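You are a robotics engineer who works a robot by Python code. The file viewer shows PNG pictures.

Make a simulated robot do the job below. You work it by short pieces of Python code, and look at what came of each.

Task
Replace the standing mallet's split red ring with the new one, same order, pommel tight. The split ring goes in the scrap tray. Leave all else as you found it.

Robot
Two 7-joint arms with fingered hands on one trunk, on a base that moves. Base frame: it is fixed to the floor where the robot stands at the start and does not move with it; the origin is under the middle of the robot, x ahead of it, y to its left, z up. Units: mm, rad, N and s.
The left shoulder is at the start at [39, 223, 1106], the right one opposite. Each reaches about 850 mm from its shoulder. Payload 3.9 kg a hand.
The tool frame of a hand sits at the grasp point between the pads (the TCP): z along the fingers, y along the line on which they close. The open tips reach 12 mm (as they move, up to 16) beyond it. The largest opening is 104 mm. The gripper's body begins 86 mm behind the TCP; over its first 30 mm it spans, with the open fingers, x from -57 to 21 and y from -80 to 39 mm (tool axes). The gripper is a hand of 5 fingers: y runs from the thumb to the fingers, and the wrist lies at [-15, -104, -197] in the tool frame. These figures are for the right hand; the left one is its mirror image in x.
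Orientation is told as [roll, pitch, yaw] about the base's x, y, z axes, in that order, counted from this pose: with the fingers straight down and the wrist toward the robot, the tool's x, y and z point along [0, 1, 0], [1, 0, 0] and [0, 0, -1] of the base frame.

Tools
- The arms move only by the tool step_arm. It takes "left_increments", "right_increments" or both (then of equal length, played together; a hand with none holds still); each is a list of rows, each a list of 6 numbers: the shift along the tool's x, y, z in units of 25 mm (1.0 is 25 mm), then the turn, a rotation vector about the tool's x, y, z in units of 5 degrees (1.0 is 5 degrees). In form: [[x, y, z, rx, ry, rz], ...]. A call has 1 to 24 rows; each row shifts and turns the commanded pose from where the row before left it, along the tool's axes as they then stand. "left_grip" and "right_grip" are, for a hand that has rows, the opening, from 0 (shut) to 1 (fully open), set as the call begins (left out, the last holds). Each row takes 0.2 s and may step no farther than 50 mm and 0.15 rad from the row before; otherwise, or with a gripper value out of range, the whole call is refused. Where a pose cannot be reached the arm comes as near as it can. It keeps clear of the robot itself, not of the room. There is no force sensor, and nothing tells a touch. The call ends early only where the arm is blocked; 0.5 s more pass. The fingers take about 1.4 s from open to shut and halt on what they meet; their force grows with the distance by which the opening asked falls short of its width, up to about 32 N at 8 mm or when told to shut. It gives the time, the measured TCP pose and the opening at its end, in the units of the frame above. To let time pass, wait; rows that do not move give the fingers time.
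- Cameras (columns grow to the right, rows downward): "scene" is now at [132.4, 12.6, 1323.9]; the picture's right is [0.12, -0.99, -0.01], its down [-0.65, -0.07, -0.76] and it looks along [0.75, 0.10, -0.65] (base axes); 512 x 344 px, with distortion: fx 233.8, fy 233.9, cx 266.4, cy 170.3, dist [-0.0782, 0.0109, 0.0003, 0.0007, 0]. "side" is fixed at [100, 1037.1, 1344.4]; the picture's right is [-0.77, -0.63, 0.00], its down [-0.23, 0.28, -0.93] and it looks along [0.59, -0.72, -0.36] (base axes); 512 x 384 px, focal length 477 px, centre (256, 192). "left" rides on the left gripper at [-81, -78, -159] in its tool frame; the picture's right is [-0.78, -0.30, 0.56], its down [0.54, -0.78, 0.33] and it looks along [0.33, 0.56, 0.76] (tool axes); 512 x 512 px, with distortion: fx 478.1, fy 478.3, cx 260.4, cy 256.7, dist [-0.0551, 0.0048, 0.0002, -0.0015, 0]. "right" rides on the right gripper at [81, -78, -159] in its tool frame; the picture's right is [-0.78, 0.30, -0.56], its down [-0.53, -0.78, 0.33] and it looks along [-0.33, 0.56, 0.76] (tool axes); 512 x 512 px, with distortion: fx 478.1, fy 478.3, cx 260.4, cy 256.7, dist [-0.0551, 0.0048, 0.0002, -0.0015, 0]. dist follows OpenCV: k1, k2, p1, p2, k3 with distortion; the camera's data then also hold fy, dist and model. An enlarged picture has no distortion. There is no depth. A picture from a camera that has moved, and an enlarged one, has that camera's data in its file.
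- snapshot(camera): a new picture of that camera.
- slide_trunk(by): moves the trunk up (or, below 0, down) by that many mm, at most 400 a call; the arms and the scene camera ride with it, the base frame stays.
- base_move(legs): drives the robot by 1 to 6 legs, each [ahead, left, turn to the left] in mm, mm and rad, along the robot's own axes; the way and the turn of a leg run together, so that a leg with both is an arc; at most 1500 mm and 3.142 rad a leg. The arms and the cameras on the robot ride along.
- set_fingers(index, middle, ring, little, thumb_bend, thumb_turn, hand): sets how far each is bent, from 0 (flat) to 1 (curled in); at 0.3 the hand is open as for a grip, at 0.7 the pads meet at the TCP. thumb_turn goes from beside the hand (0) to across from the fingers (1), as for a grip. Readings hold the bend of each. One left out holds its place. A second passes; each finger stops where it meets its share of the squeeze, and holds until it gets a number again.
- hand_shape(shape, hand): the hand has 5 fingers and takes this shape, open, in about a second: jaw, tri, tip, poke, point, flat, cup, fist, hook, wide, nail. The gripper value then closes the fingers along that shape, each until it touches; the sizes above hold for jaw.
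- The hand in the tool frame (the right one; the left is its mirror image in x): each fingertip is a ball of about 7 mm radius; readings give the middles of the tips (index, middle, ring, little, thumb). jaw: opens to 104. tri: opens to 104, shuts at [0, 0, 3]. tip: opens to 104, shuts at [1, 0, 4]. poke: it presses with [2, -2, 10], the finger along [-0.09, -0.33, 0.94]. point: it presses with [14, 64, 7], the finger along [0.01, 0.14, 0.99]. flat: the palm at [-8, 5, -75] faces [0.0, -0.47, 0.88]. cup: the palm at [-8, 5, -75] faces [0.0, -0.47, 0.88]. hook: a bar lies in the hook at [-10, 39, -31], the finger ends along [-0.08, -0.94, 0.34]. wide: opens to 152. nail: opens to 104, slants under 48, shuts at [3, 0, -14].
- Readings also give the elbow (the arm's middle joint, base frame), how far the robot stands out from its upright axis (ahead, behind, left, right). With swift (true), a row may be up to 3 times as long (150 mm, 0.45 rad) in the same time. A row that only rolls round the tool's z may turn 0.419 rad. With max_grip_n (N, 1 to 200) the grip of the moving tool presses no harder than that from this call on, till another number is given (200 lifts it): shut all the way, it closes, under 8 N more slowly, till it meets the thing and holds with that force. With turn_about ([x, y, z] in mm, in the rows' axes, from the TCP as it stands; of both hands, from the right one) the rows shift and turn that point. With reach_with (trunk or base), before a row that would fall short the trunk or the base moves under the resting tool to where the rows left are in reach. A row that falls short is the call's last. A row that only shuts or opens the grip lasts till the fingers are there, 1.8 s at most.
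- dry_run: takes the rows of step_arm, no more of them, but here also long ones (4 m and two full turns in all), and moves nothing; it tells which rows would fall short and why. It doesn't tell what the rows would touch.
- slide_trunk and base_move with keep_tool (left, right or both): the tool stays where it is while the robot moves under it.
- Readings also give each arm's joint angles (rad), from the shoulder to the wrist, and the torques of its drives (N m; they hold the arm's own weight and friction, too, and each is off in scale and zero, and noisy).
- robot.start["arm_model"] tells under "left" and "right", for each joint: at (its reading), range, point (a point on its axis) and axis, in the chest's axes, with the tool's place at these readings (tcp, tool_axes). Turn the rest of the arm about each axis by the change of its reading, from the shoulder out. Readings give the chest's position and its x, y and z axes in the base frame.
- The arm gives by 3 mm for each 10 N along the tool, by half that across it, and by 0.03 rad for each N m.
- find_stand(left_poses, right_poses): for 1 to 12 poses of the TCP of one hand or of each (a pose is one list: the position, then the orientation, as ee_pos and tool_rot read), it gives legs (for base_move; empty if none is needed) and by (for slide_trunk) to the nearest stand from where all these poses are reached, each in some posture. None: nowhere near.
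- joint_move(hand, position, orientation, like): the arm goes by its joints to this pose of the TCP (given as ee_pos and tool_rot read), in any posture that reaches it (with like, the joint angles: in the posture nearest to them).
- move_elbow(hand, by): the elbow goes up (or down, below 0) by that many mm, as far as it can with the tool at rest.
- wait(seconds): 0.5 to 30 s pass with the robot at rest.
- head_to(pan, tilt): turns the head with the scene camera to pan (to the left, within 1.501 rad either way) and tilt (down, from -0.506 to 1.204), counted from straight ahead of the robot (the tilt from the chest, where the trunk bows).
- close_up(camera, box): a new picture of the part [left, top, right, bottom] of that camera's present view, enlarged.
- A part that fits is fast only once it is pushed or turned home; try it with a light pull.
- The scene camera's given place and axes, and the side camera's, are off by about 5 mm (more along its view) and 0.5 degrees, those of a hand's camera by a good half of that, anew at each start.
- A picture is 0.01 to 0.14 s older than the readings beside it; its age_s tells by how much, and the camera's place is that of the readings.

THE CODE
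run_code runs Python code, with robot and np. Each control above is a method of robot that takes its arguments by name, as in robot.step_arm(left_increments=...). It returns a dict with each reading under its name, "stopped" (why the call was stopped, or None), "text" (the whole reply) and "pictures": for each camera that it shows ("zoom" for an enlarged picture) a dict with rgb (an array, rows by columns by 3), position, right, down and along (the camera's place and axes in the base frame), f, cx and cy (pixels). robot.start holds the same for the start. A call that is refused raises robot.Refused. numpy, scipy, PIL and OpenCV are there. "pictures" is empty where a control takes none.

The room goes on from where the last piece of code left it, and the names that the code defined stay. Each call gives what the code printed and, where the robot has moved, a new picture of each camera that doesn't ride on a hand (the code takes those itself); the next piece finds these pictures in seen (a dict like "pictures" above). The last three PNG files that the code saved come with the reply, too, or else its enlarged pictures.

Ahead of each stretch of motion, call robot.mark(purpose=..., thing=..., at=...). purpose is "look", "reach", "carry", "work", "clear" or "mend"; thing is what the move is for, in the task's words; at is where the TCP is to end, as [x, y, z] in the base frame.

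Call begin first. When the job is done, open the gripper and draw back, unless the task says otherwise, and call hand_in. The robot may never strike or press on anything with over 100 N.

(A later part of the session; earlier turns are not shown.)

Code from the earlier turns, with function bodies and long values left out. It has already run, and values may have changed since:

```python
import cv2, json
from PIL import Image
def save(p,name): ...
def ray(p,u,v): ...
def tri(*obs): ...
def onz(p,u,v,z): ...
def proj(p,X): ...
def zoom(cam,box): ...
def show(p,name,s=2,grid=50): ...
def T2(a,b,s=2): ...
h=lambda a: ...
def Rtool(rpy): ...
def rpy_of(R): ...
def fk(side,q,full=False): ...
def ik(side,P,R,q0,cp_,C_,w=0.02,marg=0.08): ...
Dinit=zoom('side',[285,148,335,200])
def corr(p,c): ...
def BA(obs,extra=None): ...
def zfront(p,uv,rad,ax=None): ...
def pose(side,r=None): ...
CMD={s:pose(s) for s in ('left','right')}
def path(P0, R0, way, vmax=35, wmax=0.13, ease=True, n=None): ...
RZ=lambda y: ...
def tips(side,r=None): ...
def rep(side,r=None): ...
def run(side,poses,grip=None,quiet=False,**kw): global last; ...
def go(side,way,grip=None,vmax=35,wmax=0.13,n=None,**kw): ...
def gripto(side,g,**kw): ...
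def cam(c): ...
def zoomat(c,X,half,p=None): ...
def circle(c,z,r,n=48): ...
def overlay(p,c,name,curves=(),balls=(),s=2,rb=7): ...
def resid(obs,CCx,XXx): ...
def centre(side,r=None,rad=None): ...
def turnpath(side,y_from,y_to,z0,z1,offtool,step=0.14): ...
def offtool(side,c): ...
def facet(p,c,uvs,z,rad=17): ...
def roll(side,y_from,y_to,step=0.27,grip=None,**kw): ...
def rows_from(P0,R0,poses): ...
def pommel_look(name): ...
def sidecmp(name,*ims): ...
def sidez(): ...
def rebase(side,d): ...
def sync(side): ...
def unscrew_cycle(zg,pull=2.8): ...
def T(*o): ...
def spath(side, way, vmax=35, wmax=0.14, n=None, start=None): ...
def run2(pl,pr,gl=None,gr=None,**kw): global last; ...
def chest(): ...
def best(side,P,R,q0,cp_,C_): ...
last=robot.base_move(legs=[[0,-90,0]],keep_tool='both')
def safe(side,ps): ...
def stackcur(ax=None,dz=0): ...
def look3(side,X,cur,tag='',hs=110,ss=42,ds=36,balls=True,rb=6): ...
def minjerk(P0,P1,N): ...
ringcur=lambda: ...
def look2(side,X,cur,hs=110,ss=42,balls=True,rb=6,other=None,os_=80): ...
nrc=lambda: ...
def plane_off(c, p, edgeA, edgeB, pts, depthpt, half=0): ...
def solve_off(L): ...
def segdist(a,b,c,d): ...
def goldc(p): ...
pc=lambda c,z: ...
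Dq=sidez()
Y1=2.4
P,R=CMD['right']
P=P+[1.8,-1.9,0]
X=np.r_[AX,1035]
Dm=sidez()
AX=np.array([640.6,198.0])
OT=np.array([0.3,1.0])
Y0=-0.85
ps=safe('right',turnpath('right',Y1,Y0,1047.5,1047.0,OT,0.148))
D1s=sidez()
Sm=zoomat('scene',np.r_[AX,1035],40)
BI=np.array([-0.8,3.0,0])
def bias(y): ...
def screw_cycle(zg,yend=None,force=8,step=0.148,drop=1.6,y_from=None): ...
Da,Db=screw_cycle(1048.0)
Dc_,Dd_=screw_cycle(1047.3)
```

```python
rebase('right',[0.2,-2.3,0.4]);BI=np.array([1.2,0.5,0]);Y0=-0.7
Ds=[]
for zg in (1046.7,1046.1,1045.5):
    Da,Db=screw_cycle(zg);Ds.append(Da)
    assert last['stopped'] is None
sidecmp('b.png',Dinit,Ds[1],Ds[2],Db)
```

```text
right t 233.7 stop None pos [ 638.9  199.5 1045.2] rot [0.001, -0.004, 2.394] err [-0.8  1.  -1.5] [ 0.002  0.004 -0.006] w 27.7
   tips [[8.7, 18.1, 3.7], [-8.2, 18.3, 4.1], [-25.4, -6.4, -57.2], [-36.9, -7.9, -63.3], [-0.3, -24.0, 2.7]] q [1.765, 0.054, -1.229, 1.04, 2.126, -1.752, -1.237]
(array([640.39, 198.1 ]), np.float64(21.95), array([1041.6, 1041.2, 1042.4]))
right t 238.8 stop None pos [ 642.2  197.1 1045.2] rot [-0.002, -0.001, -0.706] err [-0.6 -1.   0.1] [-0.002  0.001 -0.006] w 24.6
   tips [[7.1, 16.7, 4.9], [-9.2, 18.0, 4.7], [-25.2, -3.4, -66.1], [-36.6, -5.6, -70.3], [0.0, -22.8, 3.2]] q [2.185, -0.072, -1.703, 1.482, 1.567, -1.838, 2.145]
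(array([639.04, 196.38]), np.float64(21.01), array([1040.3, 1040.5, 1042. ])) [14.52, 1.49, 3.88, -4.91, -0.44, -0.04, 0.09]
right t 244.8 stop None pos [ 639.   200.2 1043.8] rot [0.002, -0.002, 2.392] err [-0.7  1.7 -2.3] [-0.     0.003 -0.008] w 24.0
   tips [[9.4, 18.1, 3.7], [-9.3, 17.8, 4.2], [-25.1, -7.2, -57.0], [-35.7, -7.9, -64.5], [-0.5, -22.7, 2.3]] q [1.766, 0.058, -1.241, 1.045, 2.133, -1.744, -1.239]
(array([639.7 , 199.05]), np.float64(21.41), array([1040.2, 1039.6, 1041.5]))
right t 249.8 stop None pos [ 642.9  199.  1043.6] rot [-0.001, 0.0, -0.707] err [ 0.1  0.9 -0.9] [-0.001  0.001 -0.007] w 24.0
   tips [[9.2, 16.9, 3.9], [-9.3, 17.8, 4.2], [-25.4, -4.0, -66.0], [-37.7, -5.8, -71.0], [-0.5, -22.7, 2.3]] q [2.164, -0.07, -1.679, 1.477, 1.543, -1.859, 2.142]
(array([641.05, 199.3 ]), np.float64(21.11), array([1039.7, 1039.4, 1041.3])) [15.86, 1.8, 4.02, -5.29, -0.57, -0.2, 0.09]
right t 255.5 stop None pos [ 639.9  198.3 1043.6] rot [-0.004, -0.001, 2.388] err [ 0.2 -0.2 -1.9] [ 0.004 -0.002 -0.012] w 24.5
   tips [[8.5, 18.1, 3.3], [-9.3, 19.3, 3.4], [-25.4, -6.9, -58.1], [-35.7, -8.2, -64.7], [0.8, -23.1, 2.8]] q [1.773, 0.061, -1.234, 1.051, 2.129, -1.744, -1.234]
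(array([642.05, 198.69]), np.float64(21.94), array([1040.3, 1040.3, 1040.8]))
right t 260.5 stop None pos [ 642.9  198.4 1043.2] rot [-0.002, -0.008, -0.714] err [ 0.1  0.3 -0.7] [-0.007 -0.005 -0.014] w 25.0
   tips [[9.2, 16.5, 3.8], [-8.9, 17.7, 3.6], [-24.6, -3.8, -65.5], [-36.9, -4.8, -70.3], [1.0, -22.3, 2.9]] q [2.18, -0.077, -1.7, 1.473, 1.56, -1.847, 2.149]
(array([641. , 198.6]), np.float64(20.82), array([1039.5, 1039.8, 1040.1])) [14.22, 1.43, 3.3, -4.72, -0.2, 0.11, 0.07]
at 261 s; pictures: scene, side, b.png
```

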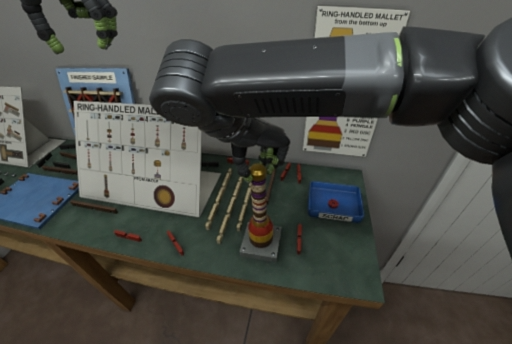

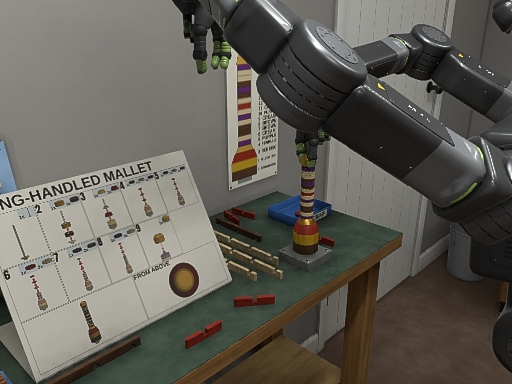

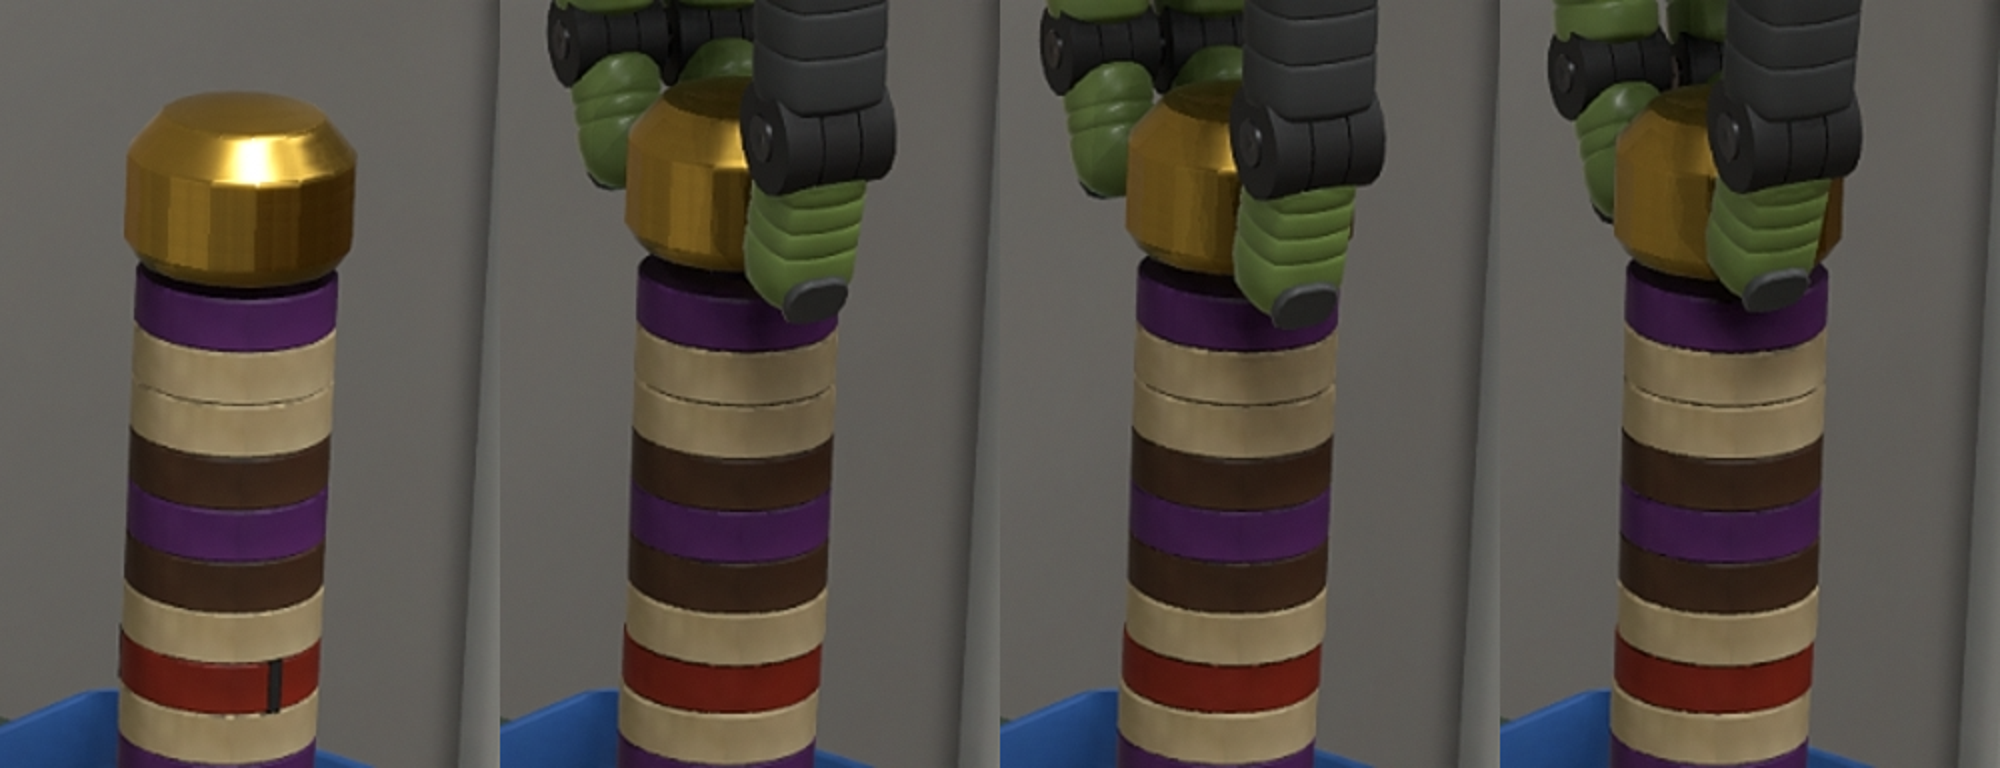

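```python
def pz(): return zoom('right',[190,270,330,410])
def montage(name,ims,sz=500):
    Image.fromarray(np.hstack([cv2.resize(np.clip(255*(i['rgb']/255.)**0.7,0,255).astype(np.uint8),(sz,sz)) for i in ims])).save(name)
def regrip(zg,yg,force):
    y=rpy_of(CMD['right'][1])[2]
    run('right',[(np.r_[AX,zg]+0.6*bias(y),RZ(y))]*3,grip=0.46,quiet=True)
    Dfree=sidez()
    N=int(np.ceil((yg-y)/0.26))+1;w=np.ones(N);w[0]=w[-1]=0.5;s=np.cumsum(w)/w.sum()
    ps=[(np.r_[AX,zg]+0.6*bias(y),RZ(y+f*(yg-y))) for f in s]
    run('right',ps+[(np.r_[AX,zg]+RZ(yg)@np.r_[OT,0]+bias(yg),RZ(yg))],quiet=True)
    gripto('right',0,max_grip_n=force);print(centre('right'));return Dfree
def turnto(yend,drop=0.5,step=0.148,**kw):
    y=rpy_of(CMD['right'][1])[2];z=CMD['right'][0][2]
    ps=[(p+bias(rpy_of(r_)[2]),r_) for p,r_ in turnpath('right',y,yend,z,z-drop,OT,step)]
    run('right',ps,**kw);print(centre('right'),last['right_joint torques'])
Da=regrip(1045.3,Y1,8);A=pz();turnto(Y0,1.2);B=pz();Db=sidez()
montage('a.png',[A,B]);sidecmp('b.png',Dinit,Da,Db)
```

```text
right t 266.2 stop None pos [ 639.7  199.7 1044. ] rot [-0.003, 0.003, 2.388] err [ 0.   1.2 -1.3] [ 0.    -0.004 -0.012] w 26.7
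   tips [[8.7, 17.7, 3.5], [-8.4, 18.6, 3.6], [-24.5, -6.9, -56.4], [-36.6, -7.7, -61.0], [-0.7, -23.8, 2.5]] q [1.775, 0.061, -1.25, 1.049, 2.138, -1.738, -1.241]
(array([641.75, 199.04]), np.float64(21.86), array([1040.4, 1040.4, 1041.6]))
right t 271.5 stop None pos [ 642.8  199.  1042.4] rot [0.0, -0.004, -0.709] err [ 0.   0.9 -1.7] [-0.003 -0.003 -0.009] w 26.7
   tips [[7.3, 18.8, 4.0], [-8.5, 18.5, 2.2], [-24.9, -4.1, -64.9], [-36.9, -6.7, -71.2], [-0.8, -23.1, 2.6]] q [2.154, -0.073, -1.677, 1.475, 1.531, -1.862, 2.145]
(array([641.55, 199.8 ]), np.float64(21.63), array([1038.5, 1040.3, 1039.7])) [15.44, 1.72, 3.72, -4.93, -0.56, 0.07, 0.06]
at 272 s; pictures: scene, side, a.png, b.png
```

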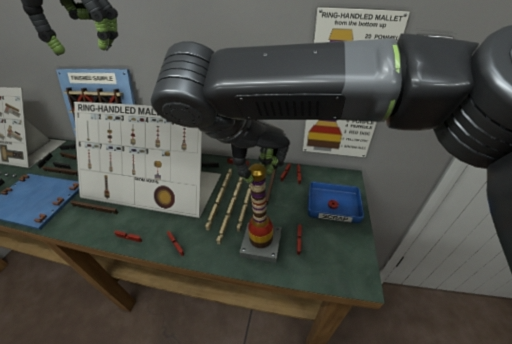

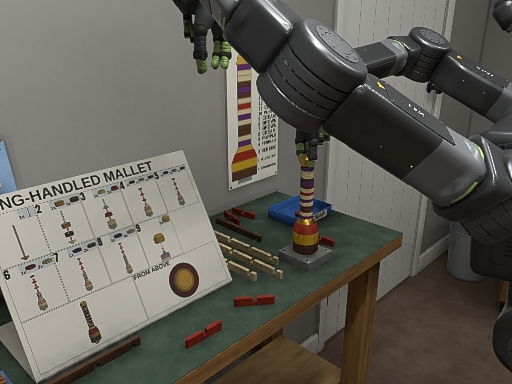

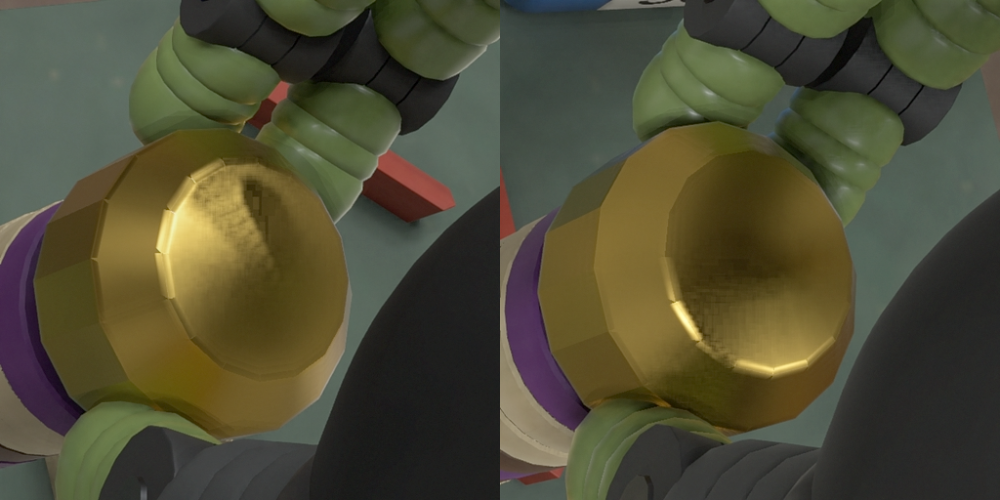

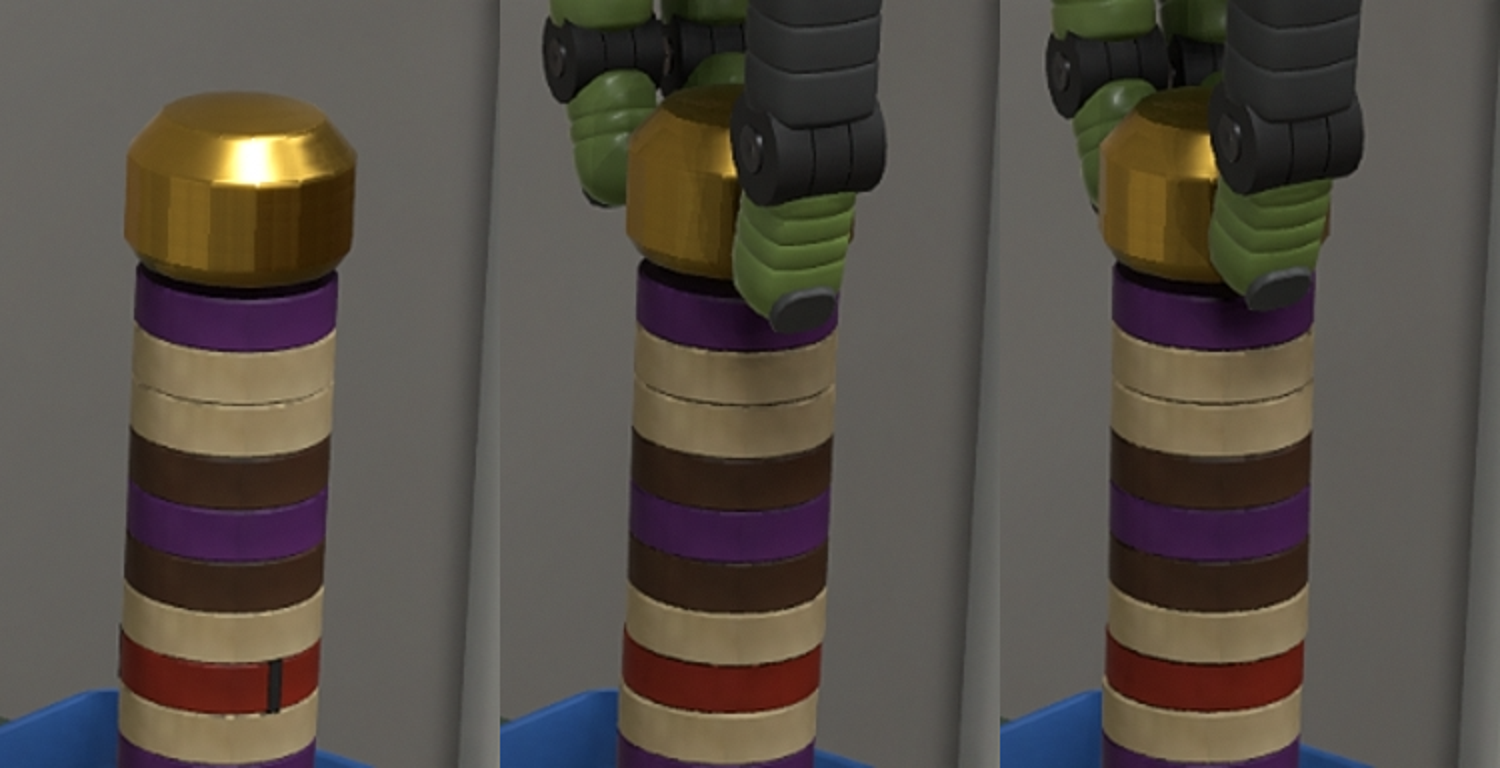

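```python
rebase('right',[0.3,0.9,-1.0])
Da=regrip(1044.3,2.6,12);A=pz();turnto(0.9,0.6);B=pz();Db=sidez()
montage('a.png',[A,B]);sidecmp('b.png',Dinit,Da,Db)
```

```text
right t 277.9 stop None pos [ 639.8  198.3 1041.6] rot [0.002, 0.005, 2.592] err [ 0.2  0.  -2.7] [-0.004 -0.003 -0.008] w 26.9
   tips [[8.9, 19.2, 3.7], [-8.6, 20.0, 4.7], [-24.8, -7.2, -60.1], [-35.9, -6.3, -65.6], [0.3, -21.3, 2.1]] q [1.817, -0.007, -1.309, 0.93, 2.197, -1.85, -1.454]
(array([640.12, 198.96]), np.float64(21.4), array([1037.8, 1036.8, 1039.6]))
right t 281.3 stop None pos [ 641.1  201.5 1042. ] rot [-0.003, 0.0, 0.891] err [-0.5  2.3 -1.7] [-0.002 -0.002 -0.009] w 26.1
   tips [[8.9, 19.2, 3.7], [-8.7, 19.1, 4.3], [-24.7, -5.2, -64.5], [-37.3, -4.8, -70.9], [0.6, -20.8, 2.5]] q [2.066, 0.358, -1.625, 1.758, 1.606, -1.03, 0.59]
(array([641.04, 201.73]), np.float64(20.95), array([1038.3, 1037.7, 1039.5])) [17.31, 0.03, 5.69, -4.74, -0.55, 0.82, 0.06]
at 281 s; pictures: scene, side, a.png, b.png
```

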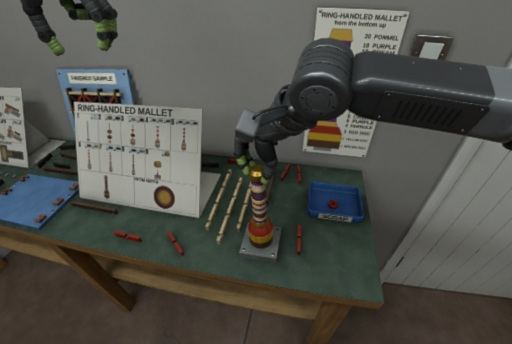

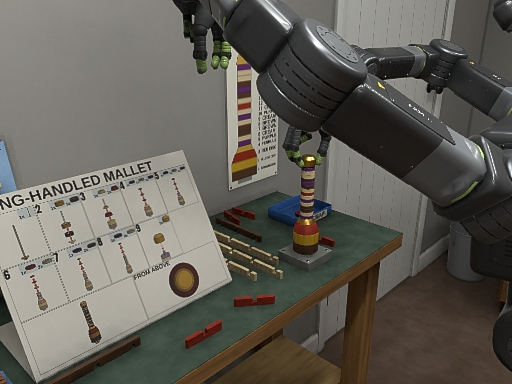

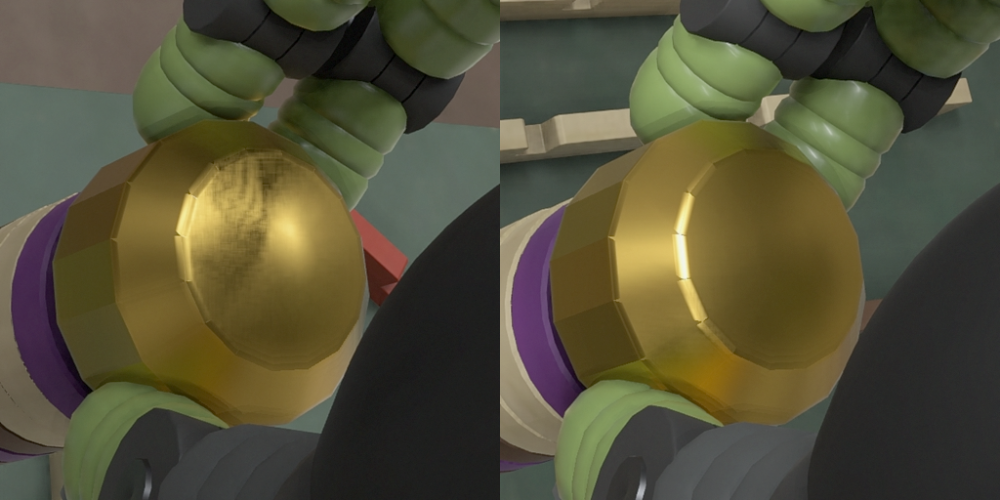

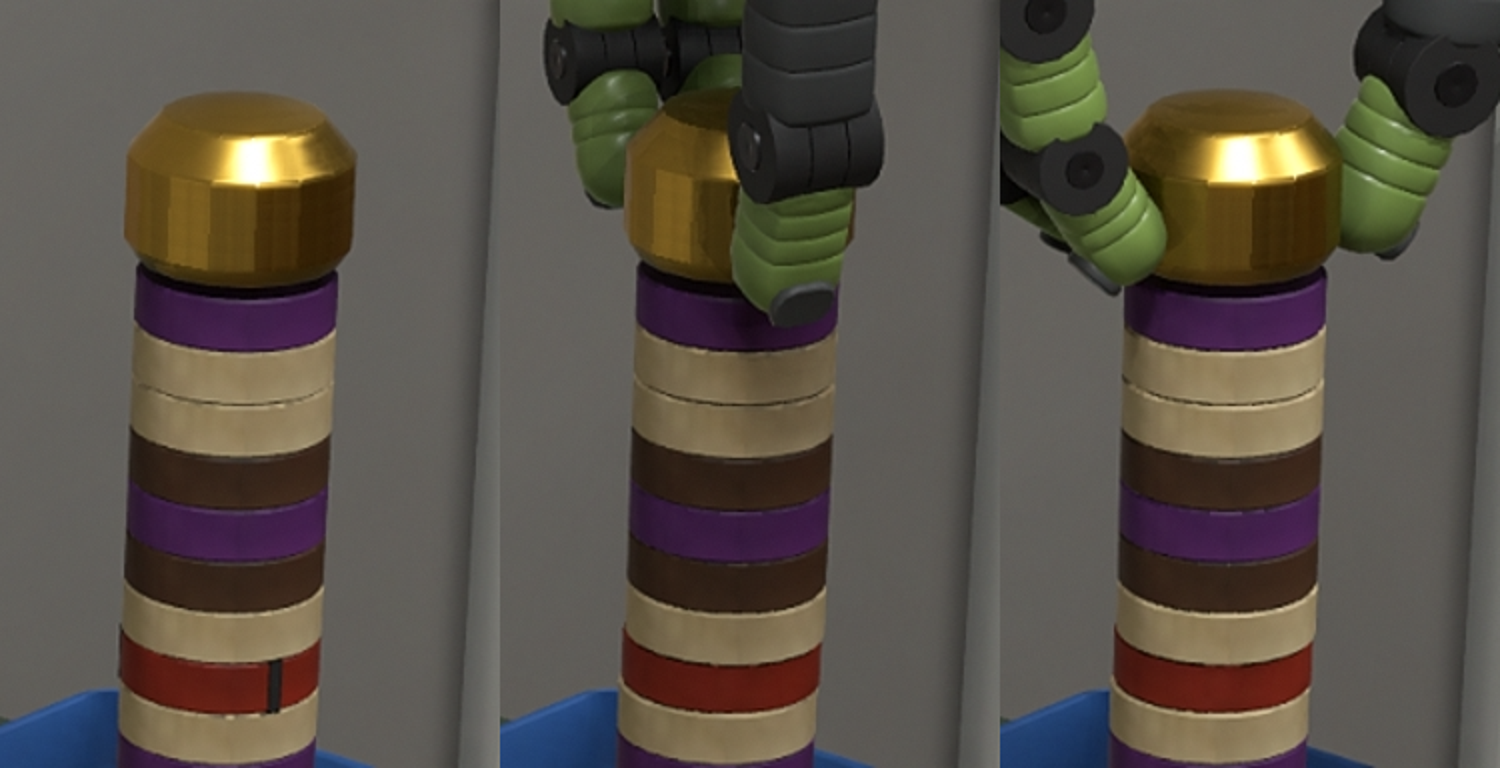

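```python
rebase('right',[0,2.0,0])
turnto(-0.05,0.1,step=0.12);Cc=pz();Dc_=sidez()
montage('a.png',[B,Cc]);sidecmp('b.png',Dinit,Db,Dc_)
```

```text
right t 284.3 stop None pos [ 643.6  196.6 1042.3] rot [0.001, -0.004, -0.059] err [ 1.  -2.  -1.3] [ 0.001 -0.004 -0.009] w 26.0
   tips [[8.4, 18.0, 3.7], [-8.7, 19.1, 4.3], [-24.7, -5.2, -64.5], [-37.3, -4.8, -70.9], [0.6, -20.8, 2.5]] q [2.272, 0.127, -1.772, 1.745, 1.487, -1.403, 1.674]
(array([643.31, 195.26]), np.float64(20.67), array([1038.7, 1038.1, 1039.7])) [17.51, 2.59, 5.71, -6.82, -1.2, -0.14, 0.03]
at 284 s; pictures: scene, side, a.png, b.png
```

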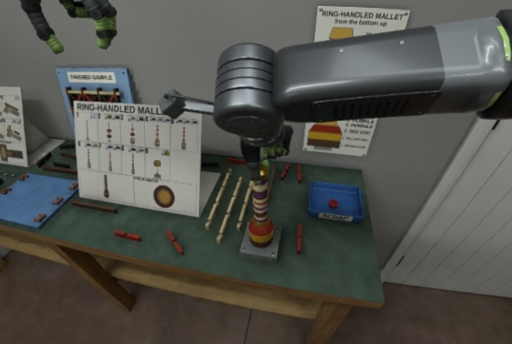

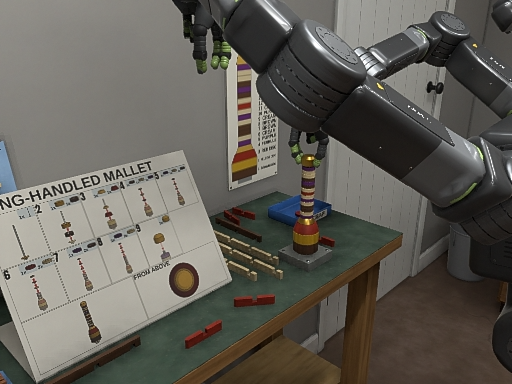

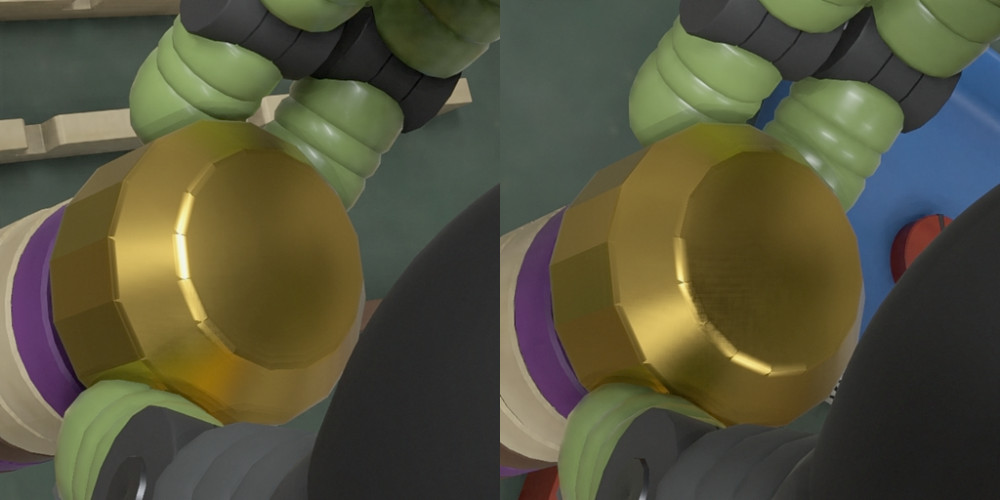

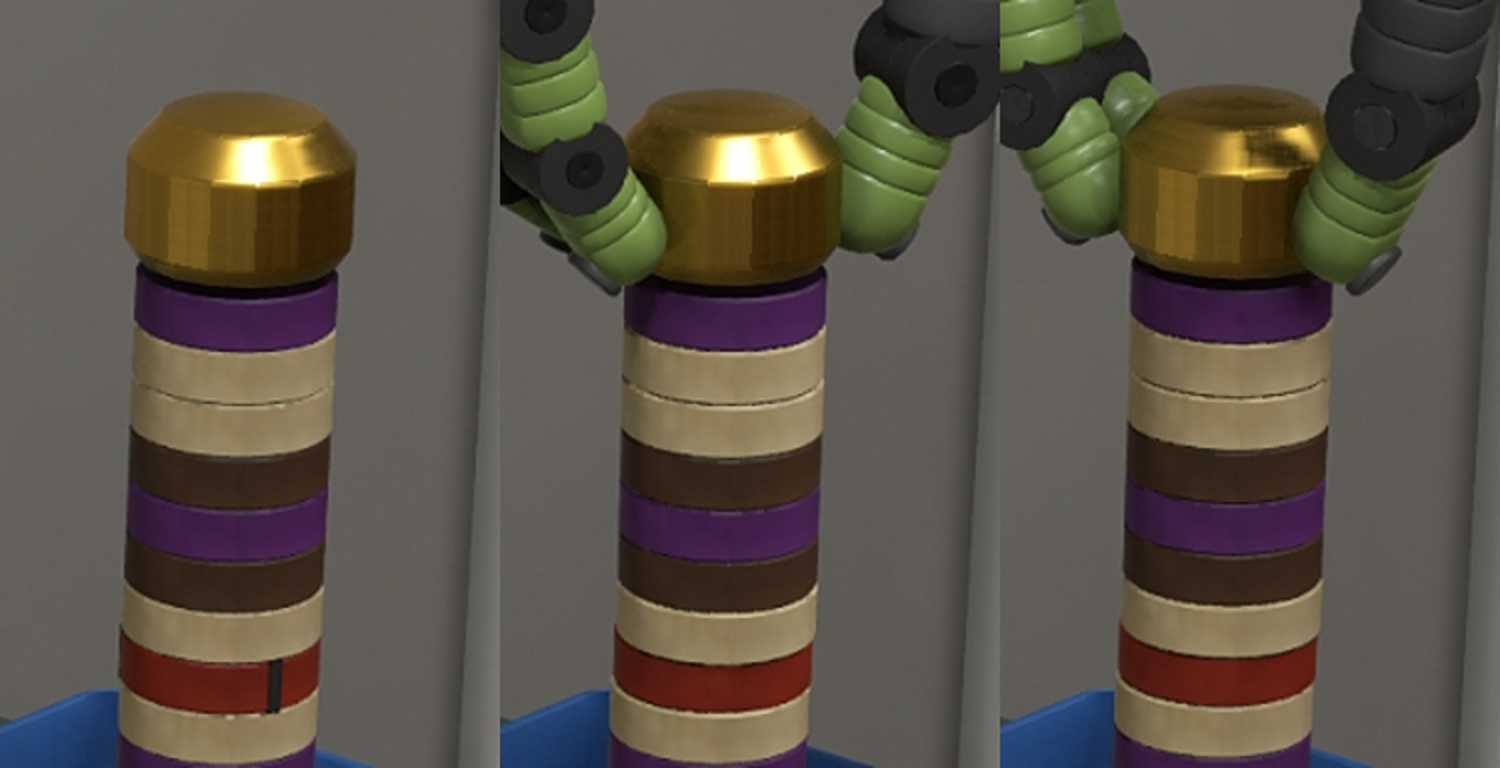

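```python
rebase('right',[1.6,-1.8,0])
turnto(-0.78,0.8,step=0.11);Dd=pz();Dd_=sidez()
montage('a.png',[Cc,Dd]);sidecmp('b.png',Dinit,Dc_,Dd_)
```

```text
right t 286.7 stop None pos [ 642.2  198.8 1041.9] rot [0.001, 0.001, -0.782] err [-0.5  0.8 -0.9] [ 0.001  0.    -0.002] w 24.4
   tips [[8.6, 19.0, 4.5], [-8.4, 17.8, 3.8], [-24.7, -5.2, -64.5], [-37.3, -4.8, -70.9], [-1.9, -20.5, 2.1]] q [2.21, -0.096, -1.737, 1.449, 1.62, -1.84, 2.201]
(array([643.03, 199.97]), np.float64(20.53), array([1037.4, 1038.1, 1039.8])) [16.18, 2.83, 4.1, -5.53, -0.91, -0.13, 0.21]
at 287 s; pictures: scene, side, a.png, b.png
```

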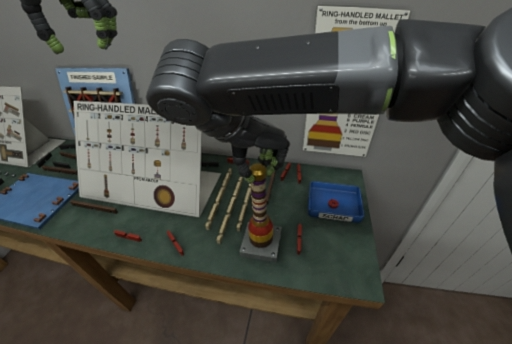

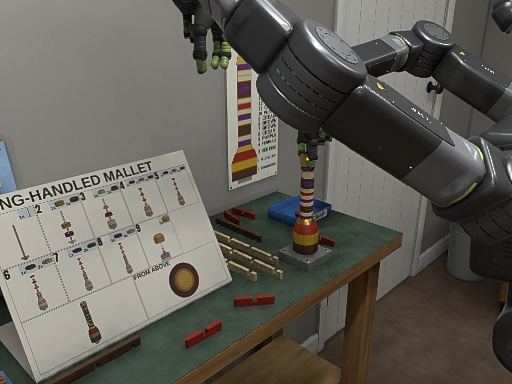

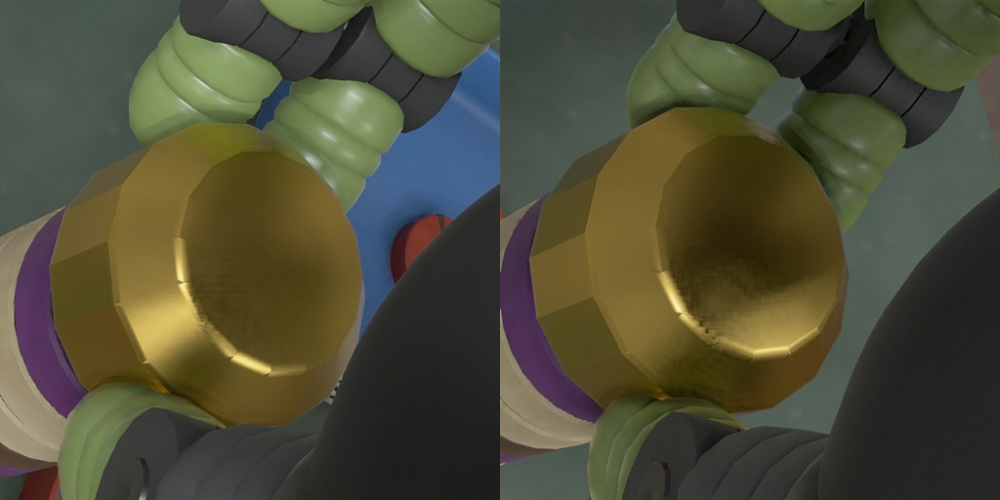

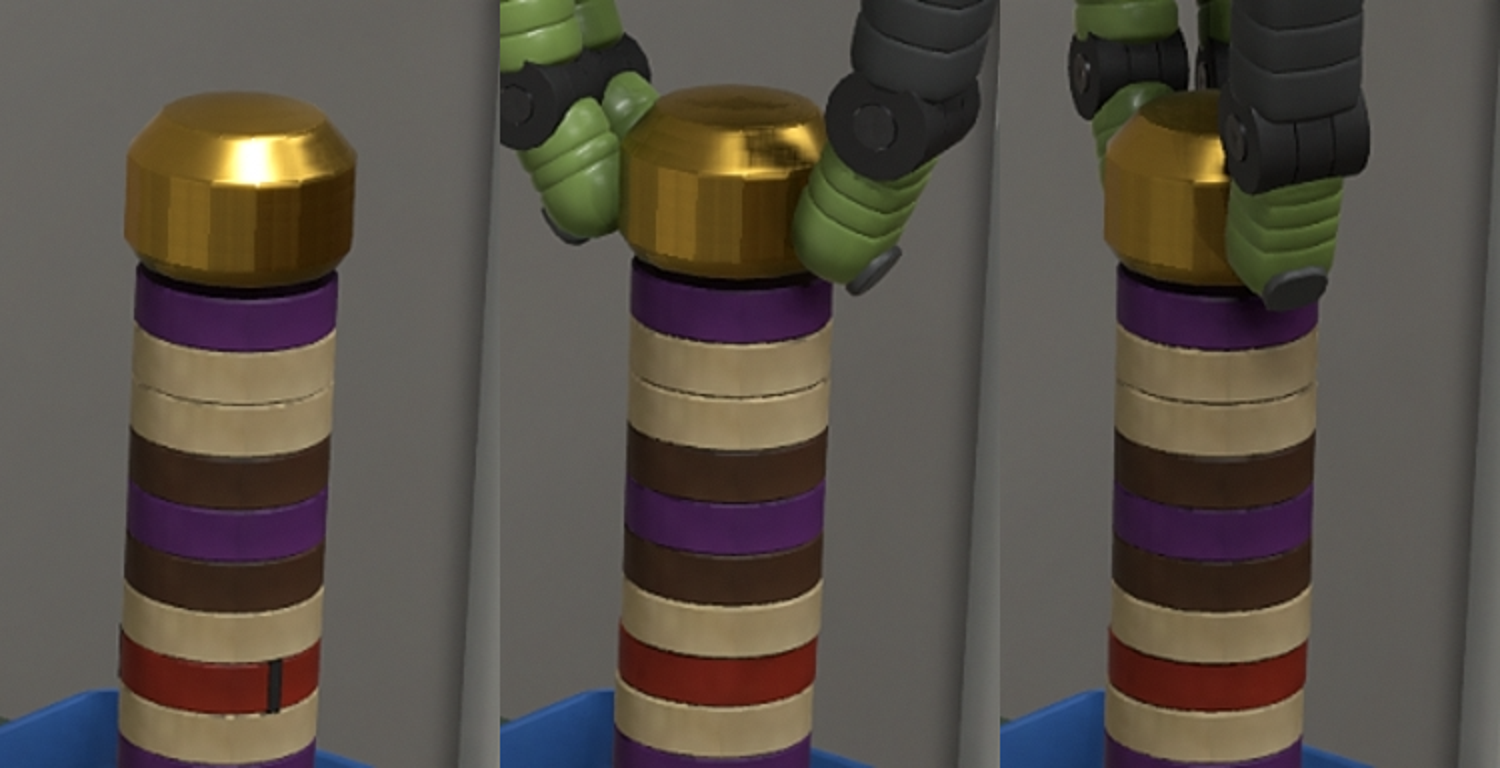

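```python
robot.mark(purpose='work',thing='pommel (tighten)',at=[640,198,1044])
rebase('right',[0,0.5,-1.6]);BI=np.array([0.,0,0])
Da=regrip(1044.0,1.45,22);A=pz();Db=sidez()
turnto(1.15,0.2,step=0.075);B=pz();Dc_=sidez()
montage('a.png',[A,B]);sidecmp('b.png',Dinit,Da,Db,Dc_)
```

```text
right t 292.4 stop None pos [ 640.3  197.5 1044. ] rot [0.002, 0.005, 1.443] err [-0.1 -1.5  0. ] [-0.005  0.003 -0.007] w 24.7
   tips [[9.4, 19.7, 4.2], [-8.9, 18.9, 4.3], [-25.0, -7.7, -57.2], [-35.8, -7.5, -63.5], [-0.1, -21.4, 3.7]] q [1.862, 0.344, -1.389, 1.571, 1.873, -1.18, -0.192]
(array([639.2 , 197.59]), np.float64(21.4), array([1039.7, 1039.6, 1040.4]))
right t 294.2 stop None pos [ 638.1  198.3 1044. ] rot [0.004, -0.003, 1.148] err [-2.6 -0.7  0.2] [ 0.004  0.002 -0.002] w 21.4
   tips [[9.4, 16.6, 3.0], [-9.5, 20.6, 4.6], [-24.8, -3.9, -66.2], [-37.5, -5.7, -70.1], [-5.3, -20.4, 2.7]] q [1.934, 0.377, -1.471, 1.696, 1.707, -1.093, 0.223]
(array([641.83, 197.14]), np.float64(20.91), array([1041.1, 1039.4, 1041.2])) [17.79, 0.29, 5.73, -4.49, -0.33, 0.54, 0.16]
at 294 s; pictures: scene, side, a.png, b.png
```

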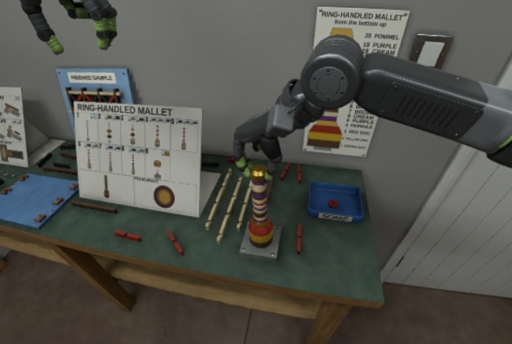

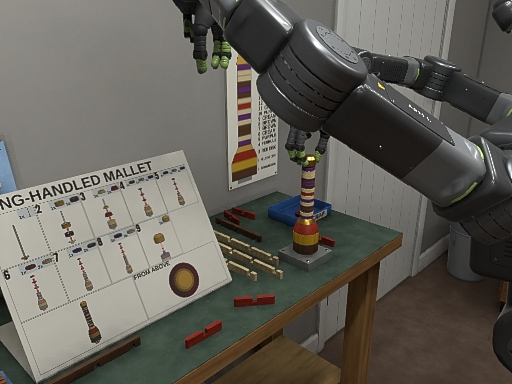

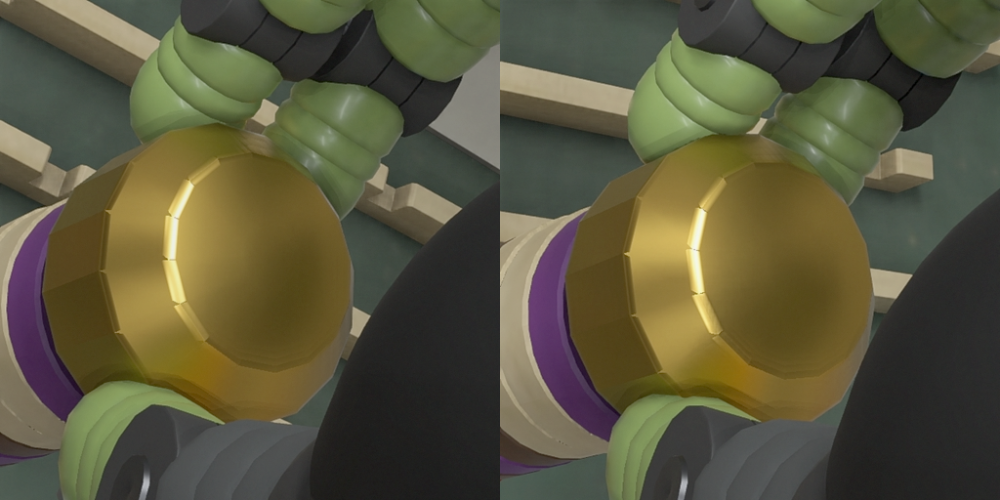

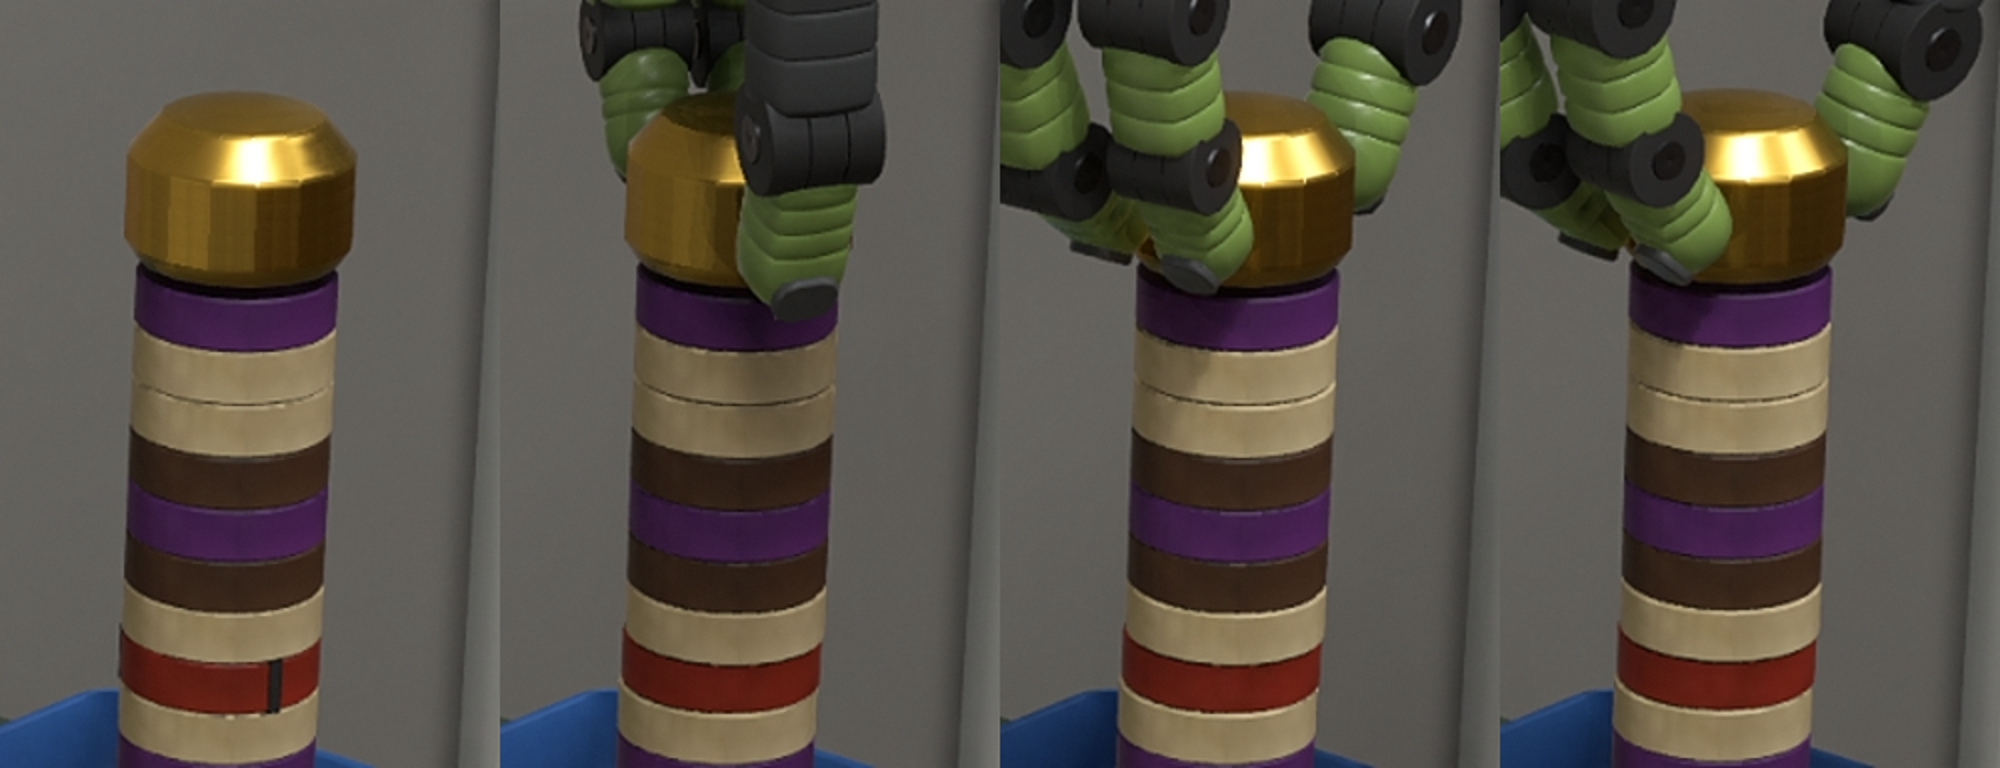

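```python
rebase('right',[-0.5,-0.3,0])
turnto(0.8,0.1,step=0.07,grip=0,max_grip_n=200);Cc=pz();Dd_=sidez()
montage('a.png',[A,B,Cc])
def pomstrip(name,*ims):
    Image.fromarray(np.vstack([cv2.resize(np.clip(255*(i['rgb'][70:155,170:330]/255.)**0.7,0,255).astype(np.uint8),None,fx=4,fy=3,interpolation=cv2.INTER_CUBIC) for i in ims])).save(name)
pomstrip('b.png',Dinit,Db,Dc_,Dd_)
```

```text
right t 296.4 stop None pos [ 638.4  198.2 1044.4] rot [-0.003, -0.003, 0.809] err [-2.7 -0.7  0.7] [ 0.    -0.004  0.009] w 18.8
   tips [[9.7, 15.4, 3.2], [-3.8, 21.1, 3.7], [-24.8, -3.9, -66.2], [-37.5, -5.7, -70.1], [-6.5, -18.8, 1.6]] q [2.019, 0.356, -1.557, 1.784, 1.513, -1.115, 0.709]
(array([642.28, 196.02]), np.float64(20.02), array([1041.2, 1040.8, 1042.8])) [17.5, 1.84, 6.43, -5.64, -0.89, 0.34, 0.37]
at 296 s; pictures: scene, side, a.png, b.png
```

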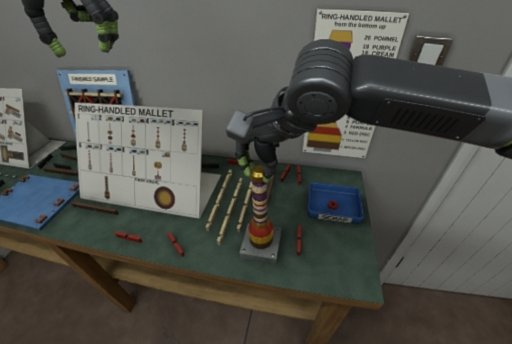

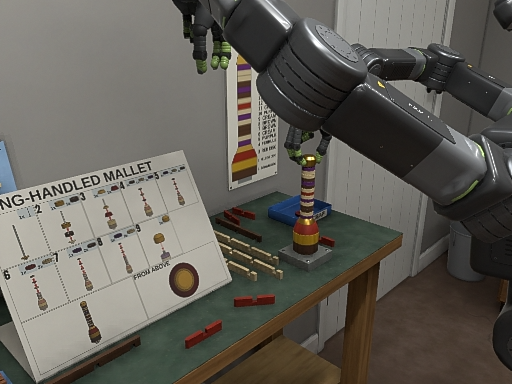

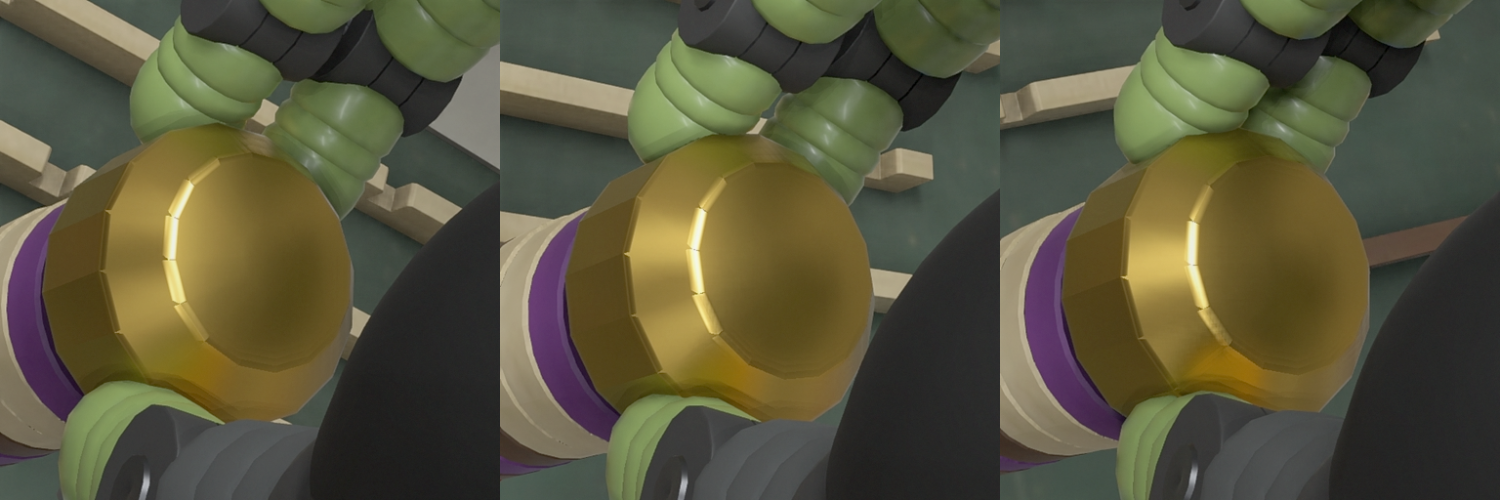

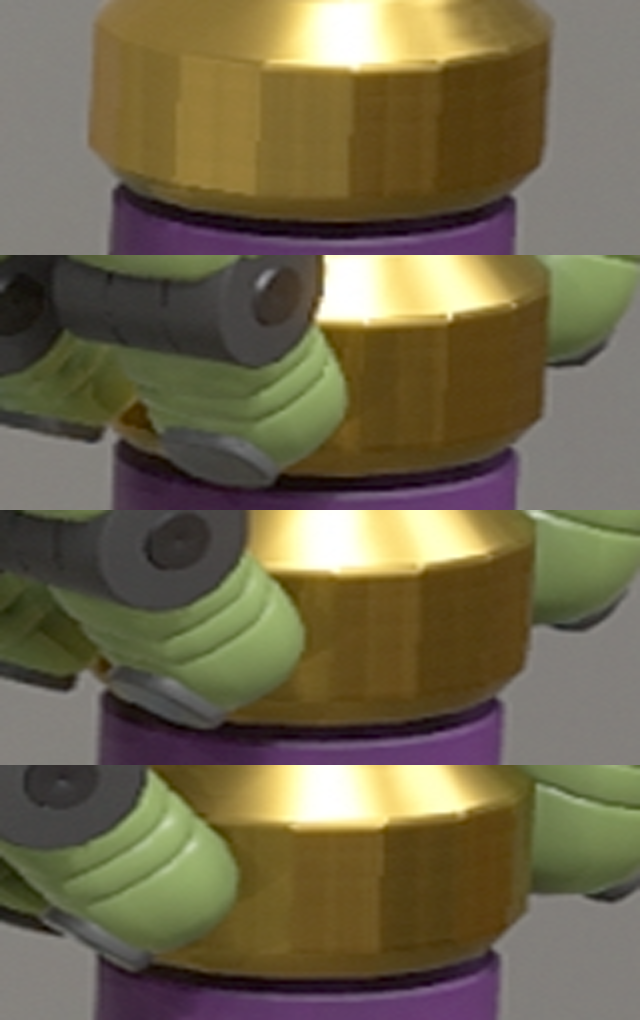

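```python
turnto(0.45,0.0,step=0.07);Ce=pz();De_=sidez()
montage('a.png',[B,Cc,Ce]);pomstrip('b.png',Dinit,Dc_,Dd_,De_)
```

```text
right t 298.2 stop None pos [ 638.2  198.7 1045. ] rot [0.0, -0.003, 0.47] err [-3.2 -0.   1.3] [ 0.001 -0.003  0.02 ] w 16.9
   tips [[8.7, 11.1, 1.2], [-3.6, 22.0, 3.9], [-24.8, -3.9, -66.2], [-37.5, -5.7, -70.1], [-12.6, -20.3, 2.2]] q [2.117, 0.293, -1.625, 1.819, 1.419, -1.23, 1.143]
(array([644.4 , 189.68]), np.float64(21.81), array([1043.8, 1041.2, 1042.7])) [17.94, 2.5, 4.91, -6.4, -1.13, -0.8, 0.55]
at 298 s; pictures: scene, side, a.png, b.png
```

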